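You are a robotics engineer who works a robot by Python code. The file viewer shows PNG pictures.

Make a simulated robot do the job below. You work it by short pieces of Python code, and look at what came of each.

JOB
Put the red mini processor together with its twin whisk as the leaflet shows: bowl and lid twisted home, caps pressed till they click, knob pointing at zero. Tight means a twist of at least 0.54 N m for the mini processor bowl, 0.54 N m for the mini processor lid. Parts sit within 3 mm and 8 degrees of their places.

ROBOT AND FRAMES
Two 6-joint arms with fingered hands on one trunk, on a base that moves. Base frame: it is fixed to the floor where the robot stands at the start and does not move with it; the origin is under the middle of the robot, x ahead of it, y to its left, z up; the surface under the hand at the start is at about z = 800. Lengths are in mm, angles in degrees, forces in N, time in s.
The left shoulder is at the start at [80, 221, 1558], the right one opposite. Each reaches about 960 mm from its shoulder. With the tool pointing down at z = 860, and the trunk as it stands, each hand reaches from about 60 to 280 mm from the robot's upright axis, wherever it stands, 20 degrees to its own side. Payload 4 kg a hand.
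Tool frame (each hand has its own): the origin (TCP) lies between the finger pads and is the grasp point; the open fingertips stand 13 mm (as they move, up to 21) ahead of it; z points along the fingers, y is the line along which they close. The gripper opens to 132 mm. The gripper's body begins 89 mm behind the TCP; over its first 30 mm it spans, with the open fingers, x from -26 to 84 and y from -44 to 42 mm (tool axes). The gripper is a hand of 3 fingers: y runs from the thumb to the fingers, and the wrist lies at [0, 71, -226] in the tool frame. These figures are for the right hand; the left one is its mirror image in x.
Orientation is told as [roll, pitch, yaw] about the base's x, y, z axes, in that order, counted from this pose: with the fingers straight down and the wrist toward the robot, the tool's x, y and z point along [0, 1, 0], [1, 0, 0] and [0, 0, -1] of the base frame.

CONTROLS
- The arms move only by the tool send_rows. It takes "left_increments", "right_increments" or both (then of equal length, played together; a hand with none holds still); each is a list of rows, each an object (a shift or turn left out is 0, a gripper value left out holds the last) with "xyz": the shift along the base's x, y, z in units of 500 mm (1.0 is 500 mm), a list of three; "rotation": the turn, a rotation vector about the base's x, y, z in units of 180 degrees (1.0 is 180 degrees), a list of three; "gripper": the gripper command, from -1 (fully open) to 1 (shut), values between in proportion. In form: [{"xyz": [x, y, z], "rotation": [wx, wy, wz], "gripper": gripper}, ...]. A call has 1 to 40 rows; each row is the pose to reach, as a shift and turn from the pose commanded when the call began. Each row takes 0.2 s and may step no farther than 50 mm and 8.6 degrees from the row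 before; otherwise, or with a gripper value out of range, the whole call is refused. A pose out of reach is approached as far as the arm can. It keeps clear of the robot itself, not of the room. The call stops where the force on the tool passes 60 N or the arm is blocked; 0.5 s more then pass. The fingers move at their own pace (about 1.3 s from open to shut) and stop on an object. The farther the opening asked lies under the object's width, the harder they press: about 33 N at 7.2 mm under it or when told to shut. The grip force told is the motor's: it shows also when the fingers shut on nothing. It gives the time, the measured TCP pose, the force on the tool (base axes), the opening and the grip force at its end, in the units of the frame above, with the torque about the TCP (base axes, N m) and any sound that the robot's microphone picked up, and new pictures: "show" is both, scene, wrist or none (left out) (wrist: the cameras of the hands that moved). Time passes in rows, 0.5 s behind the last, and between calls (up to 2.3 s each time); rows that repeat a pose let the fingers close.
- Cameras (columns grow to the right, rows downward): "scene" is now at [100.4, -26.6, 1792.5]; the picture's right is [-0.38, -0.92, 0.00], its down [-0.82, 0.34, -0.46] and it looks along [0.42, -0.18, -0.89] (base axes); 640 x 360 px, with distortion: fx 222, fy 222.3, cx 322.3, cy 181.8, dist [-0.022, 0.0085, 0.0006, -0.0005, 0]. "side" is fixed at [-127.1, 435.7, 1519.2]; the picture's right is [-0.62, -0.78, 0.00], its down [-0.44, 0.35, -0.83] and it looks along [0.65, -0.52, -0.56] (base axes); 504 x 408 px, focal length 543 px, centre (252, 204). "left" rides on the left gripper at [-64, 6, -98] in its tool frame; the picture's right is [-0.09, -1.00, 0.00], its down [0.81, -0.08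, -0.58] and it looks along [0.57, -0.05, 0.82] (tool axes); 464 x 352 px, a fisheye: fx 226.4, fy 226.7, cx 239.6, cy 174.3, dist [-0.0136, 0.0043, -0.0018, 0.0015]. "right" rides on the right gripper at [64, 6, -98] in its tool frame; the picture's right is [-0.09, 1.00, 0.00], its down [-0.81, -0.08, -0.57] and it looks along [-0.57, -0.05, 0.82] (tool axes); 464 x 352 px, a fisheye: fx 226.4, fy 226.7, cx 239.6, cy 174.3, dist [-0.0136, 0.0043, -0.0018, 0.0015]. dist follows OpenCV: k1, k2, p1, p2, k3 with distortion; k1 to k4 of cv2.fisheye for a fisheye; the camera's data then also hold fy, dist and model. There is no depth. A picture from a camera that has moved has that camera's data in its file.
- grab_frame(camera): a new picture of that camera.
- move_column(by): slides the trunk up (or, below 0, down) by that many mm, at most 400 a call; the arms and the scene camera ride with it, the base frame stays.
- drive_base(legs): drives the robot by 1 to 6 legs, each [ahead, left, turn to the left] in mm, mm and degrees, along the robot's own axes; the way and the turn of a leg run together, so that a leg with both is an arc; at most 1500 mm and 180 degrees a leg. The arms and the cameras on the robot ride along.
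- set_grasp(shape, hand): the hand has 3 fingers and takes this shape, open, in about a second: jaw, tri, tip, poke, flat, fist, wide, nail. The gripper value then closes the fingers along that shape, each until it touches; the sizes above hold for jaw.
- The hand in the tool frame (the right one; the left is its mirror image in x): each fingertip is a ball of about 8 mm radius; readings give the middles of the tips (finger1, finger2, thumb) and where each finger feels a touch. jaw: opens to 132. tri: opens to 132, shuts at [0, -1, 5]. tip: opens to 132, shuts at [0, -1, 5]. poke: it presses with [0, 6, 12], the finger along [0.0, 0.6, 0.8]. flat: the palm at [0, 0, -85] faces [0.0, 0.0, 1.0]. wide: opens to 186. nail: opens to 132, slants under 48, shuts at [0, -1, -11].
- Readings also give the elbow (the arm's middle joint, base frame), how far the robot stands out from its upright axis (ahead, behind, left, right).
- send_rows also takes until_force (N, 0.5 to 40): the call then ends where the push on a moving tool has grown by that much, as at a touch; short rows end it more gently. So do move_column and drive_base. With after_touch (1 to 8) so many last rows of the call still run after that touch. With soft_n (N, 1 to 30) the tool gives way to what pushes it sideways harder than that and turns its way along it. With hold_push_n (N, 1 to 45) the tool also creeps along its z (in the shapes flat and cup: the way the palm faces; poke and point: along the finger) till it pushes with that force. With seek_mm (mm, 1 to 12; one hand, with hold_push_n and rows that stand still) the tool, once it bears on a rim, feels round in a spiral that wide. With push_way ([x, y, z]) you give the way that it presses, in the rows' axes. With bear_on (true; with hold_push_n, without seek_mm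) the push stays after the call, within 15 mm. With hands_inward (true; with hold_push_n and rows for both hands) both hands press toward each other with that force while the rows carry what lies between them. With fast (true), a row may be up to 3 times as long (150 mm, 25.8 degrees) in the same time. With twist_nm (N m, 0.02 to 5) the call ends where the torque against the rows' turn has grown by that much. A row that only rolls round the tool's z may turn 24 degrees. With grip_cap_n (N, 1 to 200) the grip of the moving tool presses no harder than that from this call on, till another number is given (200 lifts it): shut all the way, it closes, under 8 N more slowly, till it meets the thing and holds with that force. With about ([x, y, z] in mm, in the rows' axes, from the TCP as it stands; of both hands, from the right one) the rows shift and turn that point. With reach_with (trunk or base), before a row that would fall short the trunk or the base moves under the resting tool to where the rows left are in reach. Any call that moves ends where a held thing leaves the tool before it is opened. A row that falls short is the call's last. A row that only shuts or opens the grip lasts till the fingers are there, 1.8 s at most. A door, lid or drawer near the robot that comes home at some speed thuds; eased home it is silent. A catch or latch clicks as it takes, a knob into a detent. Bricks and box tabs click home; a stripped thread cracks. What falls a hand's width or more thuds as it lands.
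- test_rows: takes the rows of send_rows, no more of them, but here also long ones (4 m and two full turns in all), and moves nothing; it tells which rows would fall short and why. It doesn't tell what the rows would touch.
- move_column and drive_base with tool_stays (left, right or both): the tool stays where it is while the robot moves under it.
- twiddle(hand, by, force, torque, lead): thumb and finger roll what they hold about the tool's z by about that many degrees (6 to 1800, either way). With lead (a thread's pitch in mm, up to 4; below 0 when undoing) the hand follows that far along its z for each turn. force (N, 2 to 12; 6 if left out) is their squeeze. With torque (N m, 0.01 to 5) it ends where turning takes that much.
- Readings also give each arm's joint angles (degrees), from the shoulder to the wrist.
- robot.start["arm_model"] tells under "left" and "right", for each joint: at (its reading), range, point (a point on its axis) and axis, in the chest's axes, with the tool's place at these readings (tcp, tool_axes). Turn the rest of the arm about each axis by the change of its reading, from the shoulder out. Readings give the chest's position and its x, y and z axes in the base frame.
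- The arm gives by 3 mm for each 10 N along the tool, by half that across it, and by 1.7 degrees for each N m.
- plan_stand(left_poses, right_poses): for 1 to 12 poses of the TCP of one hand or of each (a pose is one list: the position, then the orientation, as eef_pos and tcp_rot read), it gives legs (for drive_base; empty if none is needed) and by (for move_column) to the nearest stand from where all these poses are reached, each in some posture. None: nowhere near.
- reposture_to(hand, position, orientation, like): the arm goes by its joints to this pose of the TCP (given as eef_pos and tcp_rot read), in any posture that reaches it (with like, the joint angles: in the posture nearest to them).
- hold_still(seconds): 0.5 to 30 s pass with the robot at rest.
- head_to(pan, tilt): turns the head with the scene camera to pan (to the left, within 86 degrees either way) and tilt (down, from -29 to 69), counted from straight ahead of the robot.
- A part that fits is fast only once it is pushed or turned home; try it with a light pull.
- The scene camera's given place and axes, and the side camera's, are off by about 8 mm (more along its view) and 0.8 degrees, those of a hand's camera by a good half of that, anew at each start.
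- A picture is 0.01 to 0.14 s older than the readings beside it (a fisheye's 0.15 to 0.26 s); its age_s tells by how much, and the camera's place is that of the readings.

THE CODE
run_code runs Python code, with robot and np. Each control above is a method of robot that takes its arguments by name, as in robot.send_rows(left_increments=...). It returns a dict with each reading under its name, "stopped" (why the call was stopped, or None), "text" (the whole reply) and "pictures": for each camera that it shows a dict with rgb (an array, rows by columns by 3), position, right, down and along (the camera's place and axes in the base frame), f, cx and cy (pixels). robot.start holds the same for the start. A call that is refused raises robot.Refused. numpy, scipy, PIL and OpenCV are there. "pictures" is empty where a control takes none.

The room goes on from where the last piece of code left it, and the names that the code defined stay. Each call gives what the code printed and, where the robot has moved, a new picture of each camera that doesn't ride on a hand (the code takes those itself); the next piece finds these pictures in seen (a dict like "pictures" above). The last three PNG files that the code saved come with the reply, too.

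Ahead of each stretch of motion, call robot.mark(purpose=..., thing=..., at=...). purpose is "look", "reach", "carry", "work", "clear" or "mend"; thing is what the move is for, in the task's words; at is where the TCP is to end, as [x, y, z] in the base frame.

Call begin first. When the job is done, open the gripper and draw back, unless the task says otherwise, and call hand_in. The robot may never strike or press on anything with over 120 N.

Request:
begin()

```text
The code runs in /workdir/runs/start0.
time_s: 0.0
left_eef_pos: [670.1, 130.4, 1045.5]
left_tcp_rot: [0.0, 0.1, 0.0]
left_ft_force: [-0.1, -0.4, 0.1]
left_torque: [0.02, -0.01, -0.01]
left_width: 131.8
left_grasp_force: 0.0
left_shape: jaw
left_fingertips: [[-11.8, 73.8, 4.6], [12.4, 73.4, 4.5], [0.3, -74.5, 4.3]]
left_joint angles: [-7.8, 59.6, 0.0, 14.9, 5.4, -114.0, 8.2]
left_elbow: [420.6, 173.5, 1399.6]
right_eef_pos: [601.6, -221.7, 942.2]
right_tcp_rot: [0.1, 0.1, 0.1]
right_ft_force: [-0.2, 0.4, -0.8]
right_torque: [-0.03, 0.0, -0.03]
right_width: 131.9
right_grasp_force: 0.1
right_shape: jaw
right_fingertips: [[12.2, 74.6, 4.7], [-12.3, 74.0, 4.6], [0.0, -74.7, 3.9]]
right_joint angles: [0.0, 38.7, 0.0, 37.5, 0.0, -116.0, 0.0]
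right_elbow: [343.8, -220.4, 1288.1]
trunk travel left (down, up): [-811.0, 29.0]
robot x, y, heading: [-3.3, 3.6, -0.0]
stands out: [800.0, 290.0, 301.0, 293.0]
chest position: [6.2, 0.4, 1557.7]
chest axes: [[1.0, 0.0, -0.0039], [0.0, 1.0, 0.0003], [0.0039, -0.0003, 1.0]]
head pan, tilt: [-22.4, 62.5]
at 0 s; pictures: scene, side
```

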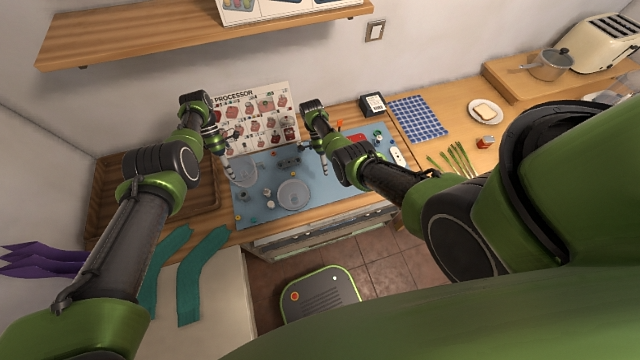

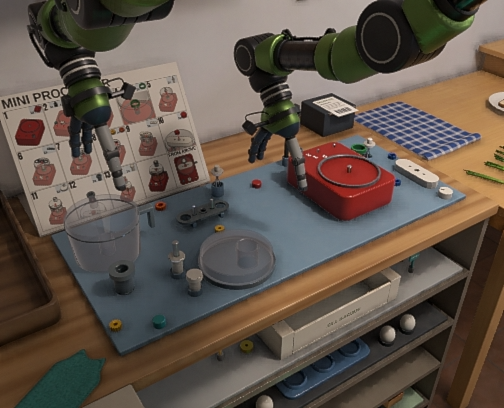

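```python
from PIL import Image
import cv2, json
print(robot.start.keys())
print(robot.start['arm_model'])
P={}
for c in ['scene','side','left','right']:
    r=robot.grab_frame(camera=c)
    p=r['pictures'][c]
    P[c]=p
    print(c,{k:v for k,v in p.items() if k!='rgb'})
def save(rgb,name,s=2,box=None):
    im=Image.fromarray(np.asarray(rgb).astype(np.uint8))
    if box: im=im.crop(box)
    im=im.resize((int(im.width*s),int(im.height*s)),Image.LANCZOS)
    im.save(name)
save(P['left']['rgb'],'l.png',2.5)
save(P['right']['rgb'],'r.png',2.5)
save(P['side']['rgb'],'s.png',3)
```

```text
dict_keys(['stopped', 'text', 'time_s', 'left_eef_pos', 'left_tcp_rot', 'left_ft_force', 'left_torque', 'left_width', 'left_grasp_force', 'left_shape', 'left_fingertips', 'left_joint angles', 'left_elbow', 'right_eef_pos', 'right_tcp_rot', 'right_ft_force', 'right_torque', 'right_width', 'right_grasp_force', 'right_shape', 'right_fingertips', 'right_joint angles', 'right_elbow', 'trunk travel left (down, up)', 'robot x, y, heading', 'stands out', 'chest position', 'chest axes', 'head pan, tilt', 'pictures', 'arm_model'])
{'left': {'at': [-7.78, 59.65, 0.0, 14.87, 5.44, -114.03, 8.21], 'range': [[-107.0, 107.0], [-66.0, 124.0], [0.0, 0.0], [2.0, 147.0], [-164.0, 164.0], [-115.0, 115.0], [-172.0, 172.0]], 'point': [[73.5, 221.3, 104.0], [73.9, 221.3, 0.4], [170.3, 208.1, -56.1], [414.2, 174.8, -155.0], [508.9, 161.9, -220.4], [731.2, 131.5, -281.6], [686.5, 131.5, -335.5]], 'axis': [[-0.0039, 0.0003, 1.0], [-0.1354, -0.9908, -0.0003], [0.0, 0.0, 0.0], [-0.1354, -0.9908, -0.0003], [-0.9559, 0.1306, 0.2631], [-0.1101, -0.9897, 0.0912], [0.6379, 0.0, 0.7701]], 'slides': [False, False, False, False, False, False, False], 'tcp': [661.9, 131.5, -507.7], 'tool_axes': [[0.0002, 1.0, -0.0001], [1.0,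 -0.0002, 0.0064], [0.0064, -0.0001, -1.0]]}, 'right': {'at': [0.0, 38.65, 0.0, 37.54, 0.0, -116.04, 0.0], 'range': [[-107.0, 107.0], [-66.0, 124.0], [0.0, 0.0], [2.0, 147.0], [-164.0, 164.0], [-115.0, 115.0], [-172.0, 172.0]], 'point': [[73.5, -220.4, 104.1], [73.9, -220.4, 0.5], [144.5, -220.4, -87.1], [338.8, -220.5, -267.6], [436.3, -220.5, -330.2], [662.4, -220.5, -384.9], [617.7, -220.6, -438.8]], 'axis': [[0.0039, -0.0003, -1.0], [0.0, -1.0, 0.0003], [0.0, 0.0, 0.0], [0.0, -1.0, 0.0003], [0.972, -0.0001, -0.2349], [0.0, -1.0, 0.0004], [-0.6378, -0.0002, -0.7702]], 'slides': [False, False, False, False, False, False, False], 'tcp': [593.1, -220.6, -610.9], 'tool_axes': [[0.0, 1.0, -0.0004], [1.0, 0.0, 0.0066], [0.0066, -0.0004, -1.0]]}}
scene {'position': array([ 100.4,  -26.6, 1792.5]), 'right': array([-0.3806, -0.9247,  0.0012]), 'down': array([-0.8218,  0.3377, -0.4589]), 'along': array([ 0.4239, -0.1757, -0.8885]), 'f': 222.0, 'cx': 322.3, 'cy': 181.8, 'fy': 222.3, 'dist': array([-0.022 ,  0.0085,  0.0006, -0.0005,  0.    ]), 'model': 'radial', 'age_s': 0.022}
side {'position': array([-127.1,  435.7, 1519.2]), 'right': array([-0.6203, -0.7844,  0.    ]), 'down': array([-0.4368,  0.3454, -0.8306]), 'along': array([ 0.6515, -0.5152, -0.5569]), 'f': 543.1, 'cx': 252.0, 'cy': 204.0, 'age_s': 0.083}
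left {'position': array([ 675.7,   68.5, 1144.2]), 'right': array([-0.9955, -0.0943,  0.0019]), 'down': array([-0.0761,  0.8146,  0.575 ]), 'along': array([-0.0558,  0.5722, -0.8183]), 'f': 226.4, 'cx': 239.6, 'cy': 174.3, 'fy': 226.7, 'dist': array([-0.0136,  0.0043, -0.0018,  0.0015]), 'model': 'fisheye', 'age_s': 0.172}
right {'position': array([ 608.2, -157.8, 1040. ]), 'right': array([ 9.958e-01, -9.210e-02, -4.000e-04]), 'down': array([-0.0751, -0.8148,  0.5749]), 'along': array([-0.0533, -0.5725, -0.8182]), 'f': 226.4, 'cx': 239.6, 'cy': 174.3, 'fy': 226.7, 'dist': array([-0.0136,  0.0043, -0.0018,  0.0015]), 'model': 'fisheye', 'age_s': 0.183}
at 0 s; pictures: l.png, r.png, s.png
```

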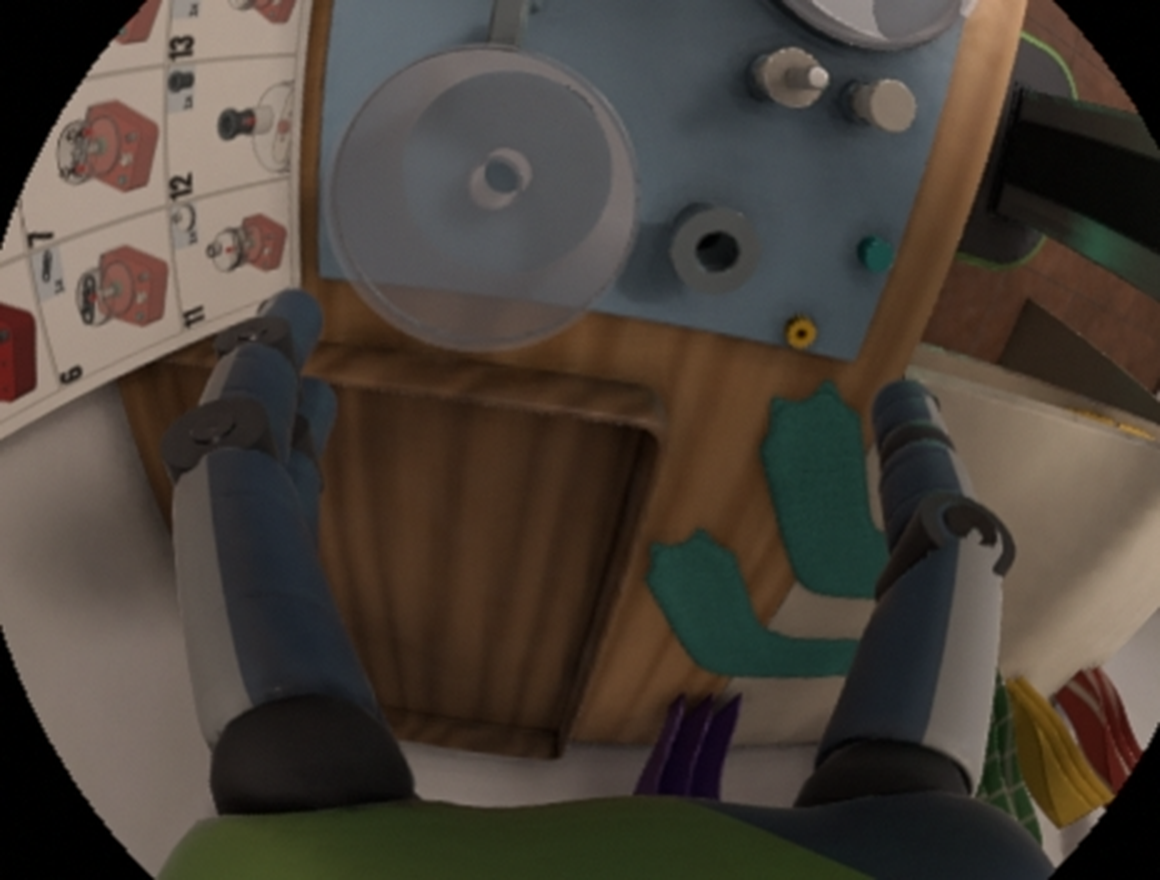

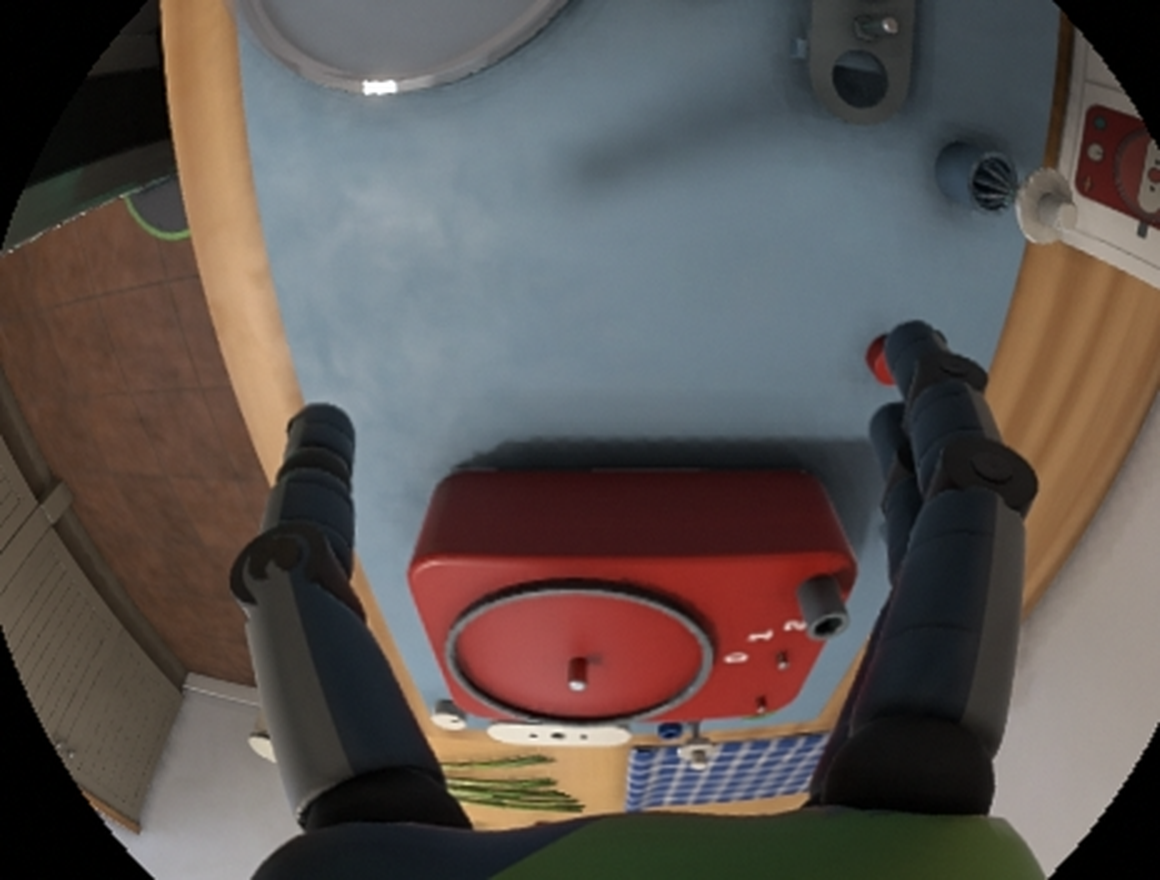

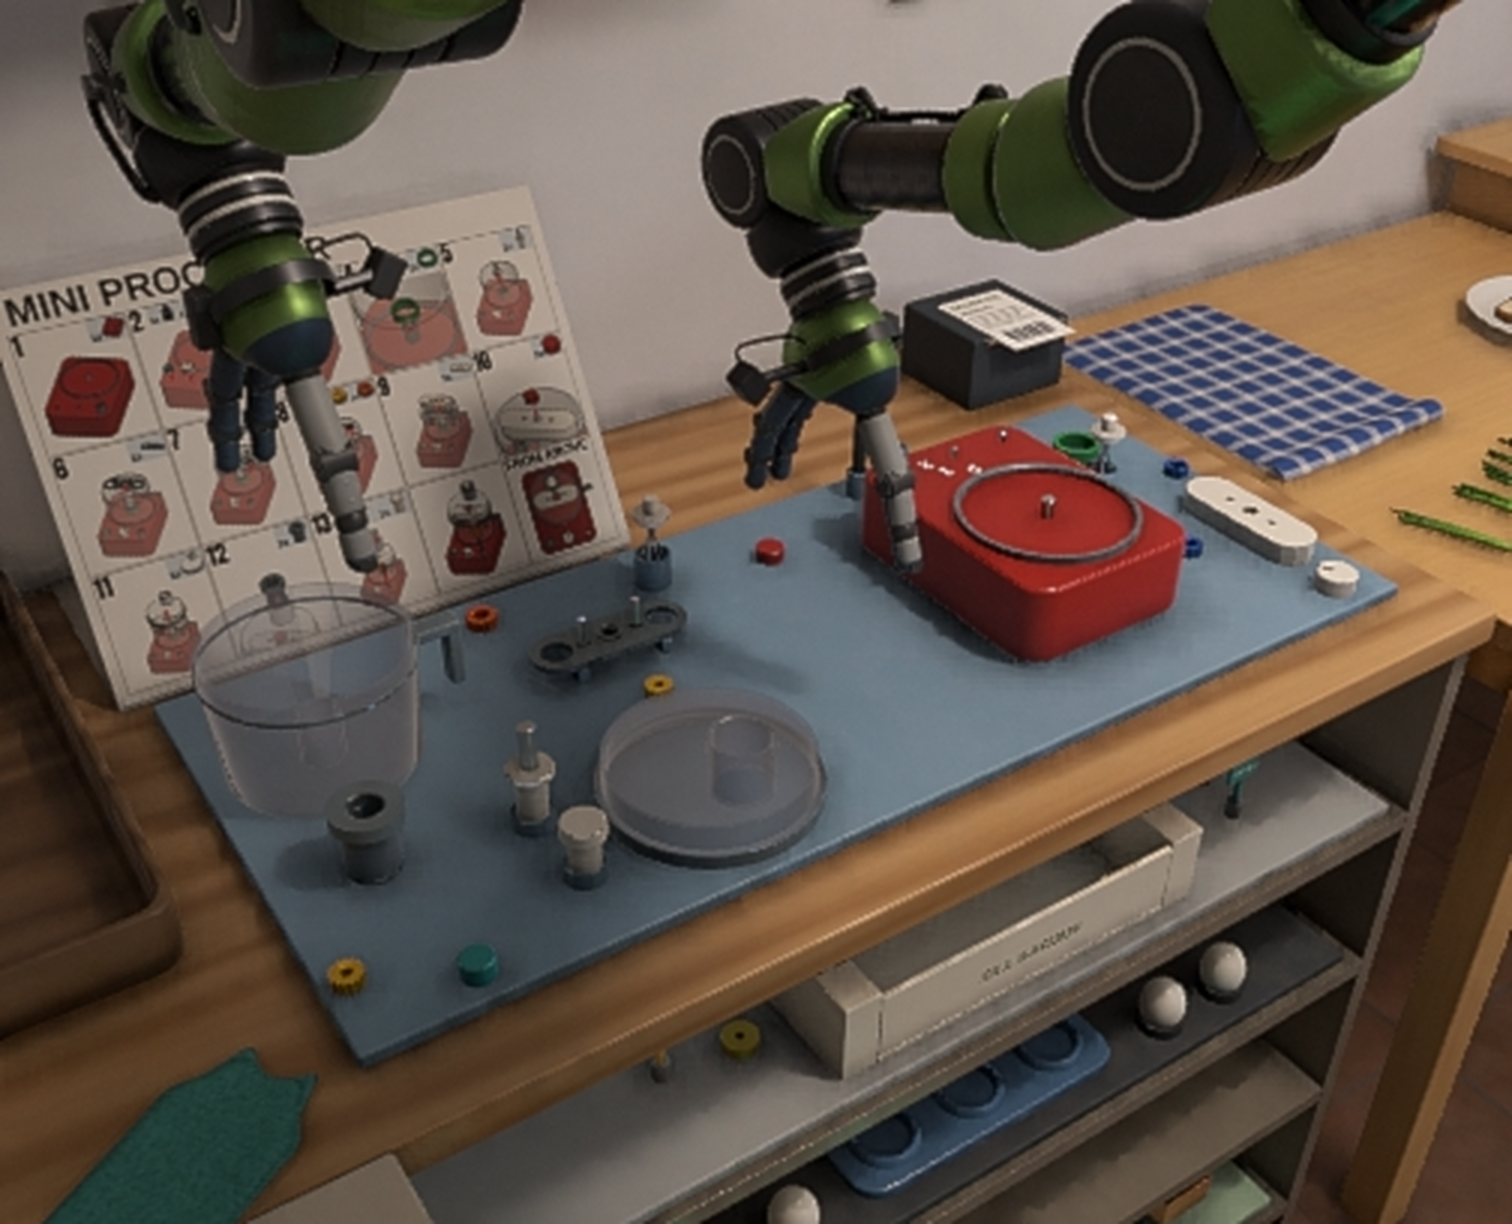

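```python
from scipy.spatial.transform import Rotation as Rot
from scipy.optimize import least_squares
def grab(c,n=6):
    ims=[]
    for i in range(n):
        p=robot.grab_frame(camera=c)['pictures'][c]
        ims.append(p['rgb'].astype(np.float32))
    p=dict(p); p['rgb']=np.mean(ims,0); p['name']=c
    return p
def proj(p,X):
    X=np.asarray(X,float); d=X-p['position']
    x=d@p['right']; y=d@p['down']; z=d@p['along']
    m=p.get('model'); fy=p.get('fy',p['f'])
    if m=='fisheye':
        r=np.hypot(x,y); th=np.arctan2(r,z); k=p['dist']
        td=th*(1+k[0]*th**2+k[1]*th**4+k[2]*th**6+k[3]*th**8)
        s=td/np.maximum(r,1e-9); a=x*s;b=y*s
    else:
        a=x/z;b=y/z
        if m=='radial':
            k1,k2,p1,p2,k3=p['dist']; r2=a*a+b*b; g=1+k1*r2+k2*r2**2+k3*r2**3
            a,b=a*g+2*p1*a*b+p2*(r2+2*a*a), b*g+p1*(r2+2*b*b)+2*p2*a*b
    return np.stack([p['f']*a+p['cx'],fy*b+p['cy']],-1)
def ray(p,uv):
    uv=np.asarray(uv,float); fy=p.get('fy',p['f'])
    a=(uv[...,0]-p['cx'])/p['f']; b=(uv[...,1]-p['cy'])/fy
    m=p.get('model')
    if m=='fisheye':
        td=np.hypot(a,b); th=td.copy(); k=p['dist']
        for i in range(10): th=td/(1+k[0]*th**2+k[1]*th**4+k[2]*th**6+k[3]*th**8)
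        s=np.sin(th)/np.maximum(td,1e-9); x=a*s;y=b*s;z=np.cos(th)
    else:
        x,y=a.copy(),b.copy()
        if m=='radial':
            k1,k2,p1,p2,k3=p['dist']
            for i in range(15):
                r2=x*x+y*y; g=1+k1*r2+k2*r2**2+k3*r2**3
                x,y=(a-2*p1*x*y-p2*(r2+2*x*x))/g,(b-p1*(r2+2*y*y)-2*p2*x*y)/g
        z=np.ones_like(x)
    d=x[...,None]*p['right']+y[...,None]*p['down']+z[...,None]*p['along']
    return d/np.linalg.norm(d,axis=-1,keepdims=True)
def onz(p,uv,z):
    d=ray(p,uv); t=(z-p['position'][2])/d[...,2]
    return p['position']+d*t[...,None]
def tri(obs):
    A=np.zeros((3,3));b=np.zeros(3)
    for p,uv in obs:
        d=ray(p,uv); M=np.eye(3)-np.outer(d,d); A+=M;b+=M@p['position']
    X=np.linalg.solve(A,b)
    return X,[np.round(proj(p,X)-uv,1) for p,uv in obs]
def save(rgb,name,s=2,box=None,gain=1.0):
    im=Image.fromarray(np.clip(np.asarray(rgb)*gain,0,255).astype(np.uint8))
    if box: im=im.crop(box)
    im=im.resize((int(im.width*s),int(im.height*s)),Image.BICUBIC)
    im.save(name)
S0=grab('scene',10); D0=grab('side',10); L0=grab('left',8); R0=grab('right',8)
save(S0['rgb'],'a.png',6,(190,70,430,240),1.2)
save(D0['rgb'],'b.png',7,(0,50,220,250),1.2)
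save(D0['rgb'],'c.png',7,(270,110,480,240),1.2)
print(robot.grab_frame(camera='side').keys())
```

```text
dict_keys(['stopped', 'text', 'taken', 'pictures'])
at 0 s; pictures: a.png, b.png, c.png
```

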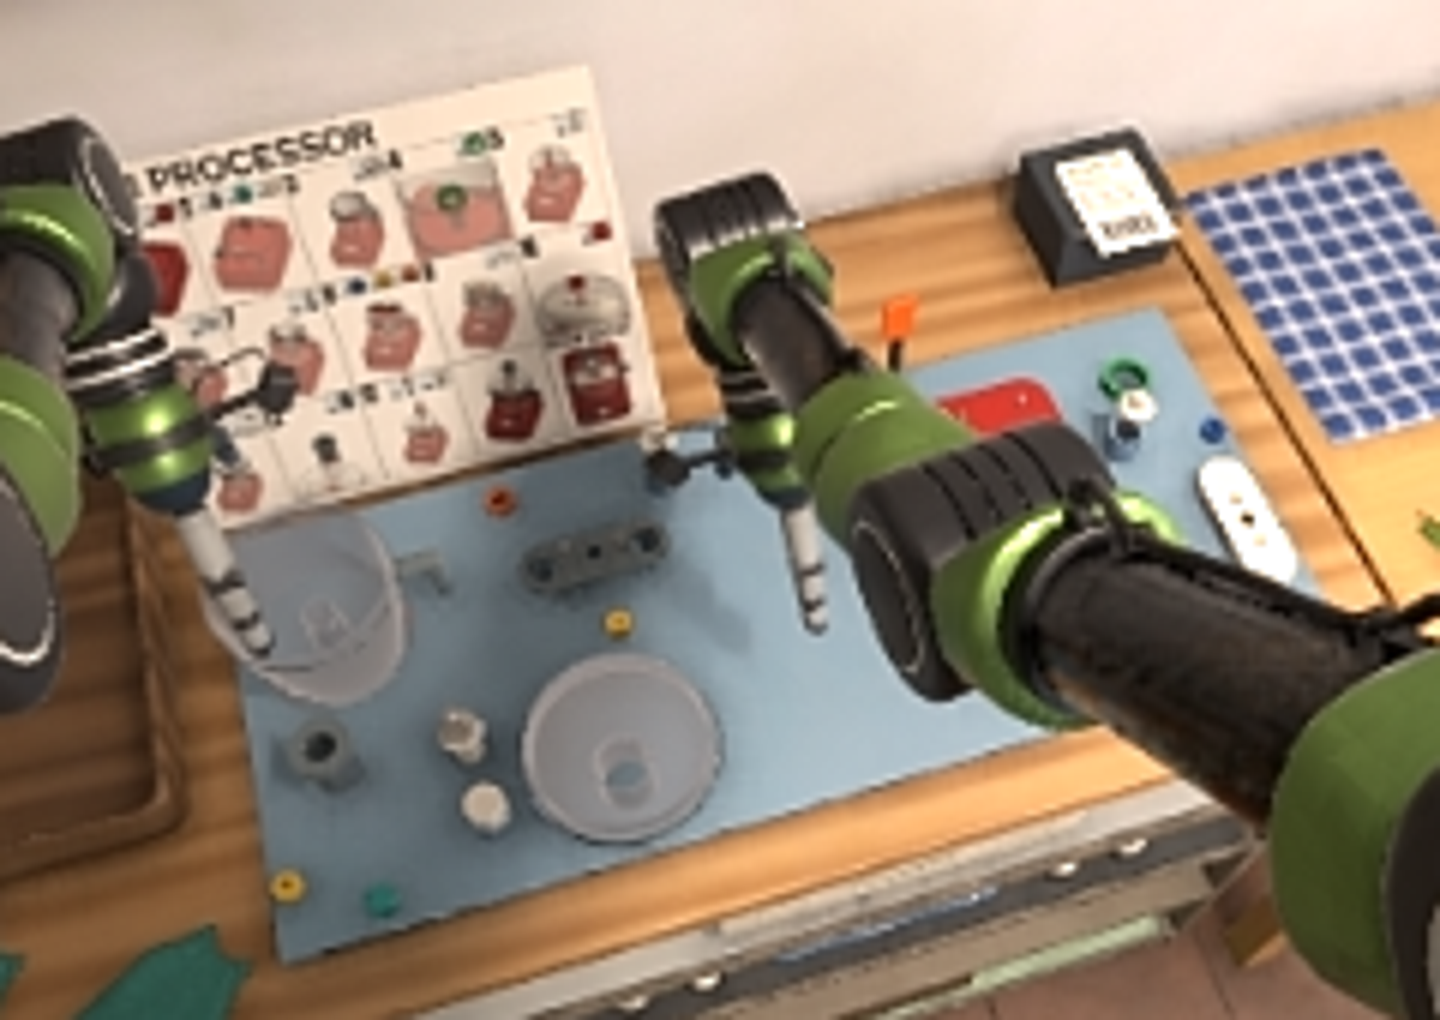

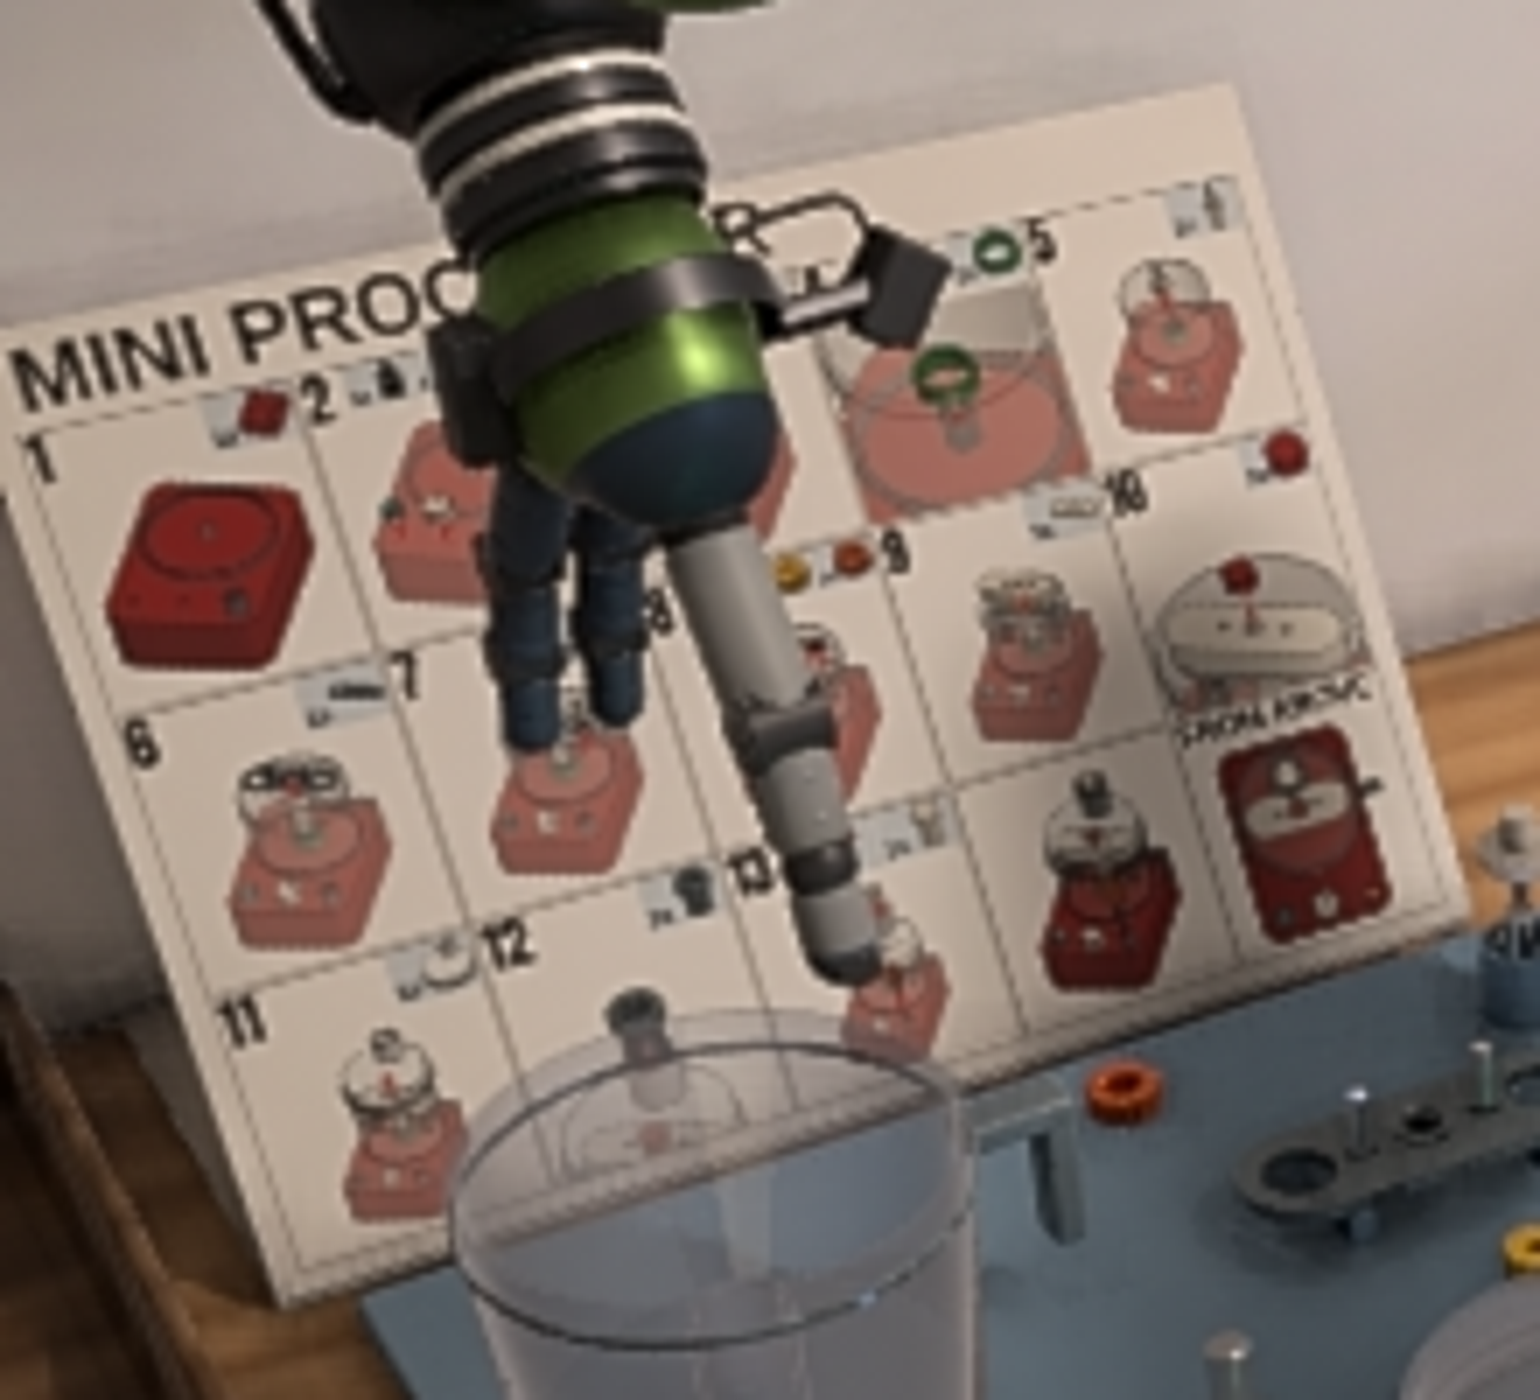

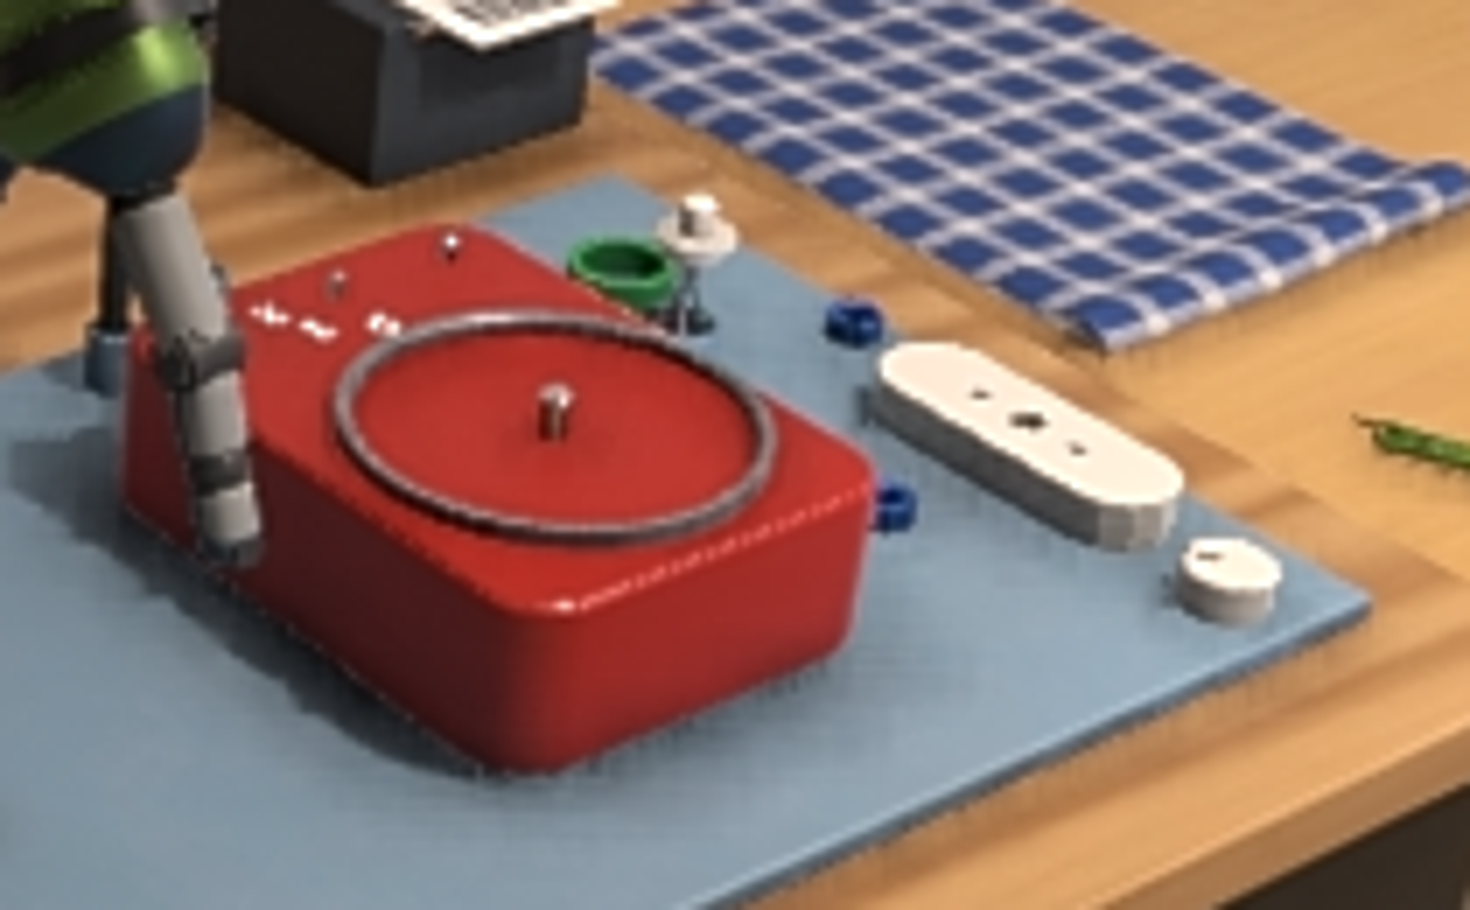

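```python
def px(xy,s,org=(0,0)): return np.array([org[0]+(xy[0]+.5)/s-.5, org[1]+(xy[1]+.5)/s-.5])
A=lambda *xy: px(xy,6,(190,70)); B=lambda *xy: px(xy,7,(0,50)); C=lambda *xy: px(xy,7,(270,110)); SS=lambda *xy: px(xy,3); H=lambda *xy: px(xy,2.5)
feat={'y1':[(S0,A(288,886)),(D0,SS(347,970)),(L0,H(801,333))],
'teal':[(S0,A(381,899)),(D0,SS(478,960)),(L0,H(877,255))],
'y2':[(S0,A(618,622)),(D0,SS(659,685))],
'or':[(S0,A(499,499)),(D0,SS(481,614))],
'matFL':[(S0,A(280,965)),(D0,SS(366,1060)),(L0,H(856,360))],
'matBR':[(S0,A(1160,308)),(D0,C(612,174))],
'blue':[(S0,A(1214,430)),(D0,C(856,316))],
'green':[(S0,A(1125,378)),(D0,C(625,260))],
'lTR':[(S0,A(590,66)),(D0,B(1232,84))],
'lBR':[(S0,A(668,418)),(D0,B(1475,915))],
'lBL':[(L0,H(300,310)),(D0,B(278,1308))],
'pin':[(R0,H(577,683)),(D0,C(556,392))],
'pusher':[(S0,A(321,746)),(D0,SS(366,803)),(L0,H(716,251))],
'inner':[(S0,A(486,806)),(D0,SS(584,824)),(L0,H(889,105))],
'spindle':[(D0,SS(527,727)),(L0,H(818,77))],
'cover':[(S0,A(1247,518)),(D0,C(1029,420)),(R0,H(557,736))],
'knob':[(D0,C(1230,562)),(R0,H(451,720))],
'redcap':[(D0,SS(769,546)),(R0,H(888,360))],
'beat1':[(D0,SS(650,499)),(R0,H(1066,216))],
'beat2':[(D0,C(700,203)),(R0,H(698,760)),(S0,A(1138,403))],
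}
for k,v in feat.items():
    X,e=tri(v); print(k,np.round(X,1),e)
```

```text
y1 [537.1 204.3 828.2] [array([0.5, 0.3]), array([ 3. , -0.8]), array([-2.7,  3.6])]
teal [499.5 141.9 829. ] [array([0.5, 0.5]), array([ 2. , -1.7]), array([-2.4,  2.7])]
y2 [ 666.9 -100.   816.5] [array([0.2, 0.1]), array([-0.5, -0.2])]
or [822.2 -42.8 820.7] [array([0.2, 0.1]), array([-0.5, -0.2])]
matFL [483.4 224.  815.6] [array([1.1, 0.4]), array([ 1.8, -1.2]), array([-2.3,  3.5])]
matBR [ 817.6 -710.5  793.3] [array([-0.2, -0.2]), array([0.6, 0.2])]
blue [ 660.  -675.3  804.8] [array([-0.2, -0.1]), array([0.5, 0.2])]
green [ 736.3 -622.7  815.6] [array([0.1, 0.1]), array([-0.2, -0. ])]
lTR [1018.  -227.2 1065.8] [array([0.4, 0.3]), array([-0.7, -0.4])]
lBR [ 867.  -214.5  798.9] [array([0.1, 0. ]), array([-0.1, -0. ])]
lBL [870.4 216.5 817.3] [array([-1.9,  2.5]), array([2.4, 1.3])]
pin [ 575.5 -398.7  903.9] [array([0.5, 2.5]), array([-0.5,  1.3])]
pusher [614.2 146.7 873.2] [array([0.5, 0.7]), array([ 2.7, -1.5]), array([-3.8,  4.1])]
inner [529.4  47.8 859.8] [array([-0.1,  0.3]), array([ 1.4, -1. ]), array([-1.5,  0.9])]
spindle [586.   49.1 900. ] [array([ 1.8, -0.7]), array([-1.6,  2.5])]
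cover [ 538.3 -621.2  835. ] [array([-1. ,  2.3]), array([ 1.8, -0.5]), array([4.6, 3.2])]
knob [ 439.8 -593.8  829.4] [array([-0.4,  1.4]), array([0.3, 1.5])]
redcap [ 720.9 -256.4  850.3] [array([ 3.2, -0.5]), array([ 3.9, -6. ])]
beat1 [ 784.3 -187.1  880.1] [array([2.8, 2.8]), array([ 8.6, -0.9])]
beat2 [ 652.6 -567.   888. ] [array([1.9, 1.2]), array([5.7, 3.9]), array([-0.6,  1.8])]
at 0 s; pictures: none, as the robot has not moved
```

```python
from PIL import ImageDraw
def ortho(p,z,xr,yr,s=1.5,grid=50,gain=1.2,name=None):
    # image up = +x, image left = +y
    xs=np.arange(xr[1],xr[0],-1/s); ys=np.arange(yr[1],yr[0],-1/s)
    X,Y=np.meshgrid(xs,ys,indexing='ij')
    uv=proj(p,np.stack([X,Y,np.full_like(X,z)],-1)).astype(np.float32)
    im=cv2.remap(p['rgb'].astype(np.float32),uv[...,0],uv[...,1],cv2.INTER_CUBIC)
    im=Image.fromarray(np.clip(im*gain,0,255).astype(np.uint8))
    if grid:
        d=ImageDraw.Draw(im)
        for x in np.arange(np.ceil(xr[0]/grid)*grid,xr[1],grid):
            for y in np.arange(np.ceil(yr[0]/grid)*grid,yr[1],grid):
                u=(yr[1]-y)*s; v=(xr[1]-x)*s
                d.line([u-3,v,u+3,v],fill=(255,255,0)); d.line([u,v-3,u,v+3],fill=(255,255,0))
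            d.text((0,(xr[1]-x)*s),'%g'%x,fill=(255,255,0))
        for y in np.arange(np.ceil(yr[0]/grid)*grid,yr[1],grid): d.text(((yr[1]-y)*s,0),'%g'%y,fill=(255,255,0))
    if name: im.save(name)
    return im
ortho(S0,805,(250,1150),(-850,400),1.2,name='a.png'); ortho(D0,805,(250,1150),(-850,400),1.2,name='b.png')
save(S0['rgb'],'c.png',2.5)
for uv in [(40,70),(200,42),(372,12)]:
    d=ray(S0,np.array(uv,float))
    print(uv,[np.round(S0['position']+d*(x-S0['position'][0])/d[0]) for x in (800,900,1000)])
AM=robot.start['arm_model']
R00=np.array([[0,1,0],[1,0,0],[0,0,-1.]]).T
def Rrpy(rpy): return Rot.from_euler('xyz',rpy,degrees=True).as_matrix()@R00
def rpyR(R): return Rot.from_matrix(R@R00.T).as_euler('xyz',degrees=True)
def fk(h,q,allp=False):
    m=AM[h]; R=np.eye(3); t=np.zeros(3); pts=[]
    for i in range(7):
        pts.append(R@np.array(m['point'][i])+t)
        if i==2: continue
        a=np.array(m['axis'][i]); a=a/np.linalg.norm(a); p=np.array(m['point'][i])
        Ri=Rot.from_rotvec(a*np.radians(q[i]-m['at'][i])).as_matrix()
        t=R@(p-Ri@p)+t; R=R@Ri
    P=R@np.array(m['tcp'])+t; Rt=R@np.array(m['tool_axes']).T
    return (P,Rt,pts) if allp else (P,Rt)
print(fk('left',AM['left']['at']))
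```

```text
(40, 70) [array([ 800.,  415., 1448.]), array([ 900.,  478., 1398.]), array([1000.,  541., 1349.])]
(200, 42) [array([ 800.,   48., 1432.]), array([ 900.,   59., 1381.]), array([1000.,   70., 1329.])]
(372, 12) [array([ 800., -492., 1409.]), array([ 900., -558., 1354.]), array([1000., -624., 1299.])]
(array([ 661.9,  131.5, -507.7]), array([[ 2.0e-04,  1.0e+00,  6.4e-03],
       [ 1.0e+00, -2.0e-04, -1.0e-04],
       [-1.0e-04,  6.4e-03, -1.0e+00]]))
at 0 s; pictures: a.png, b.png, c.png
```

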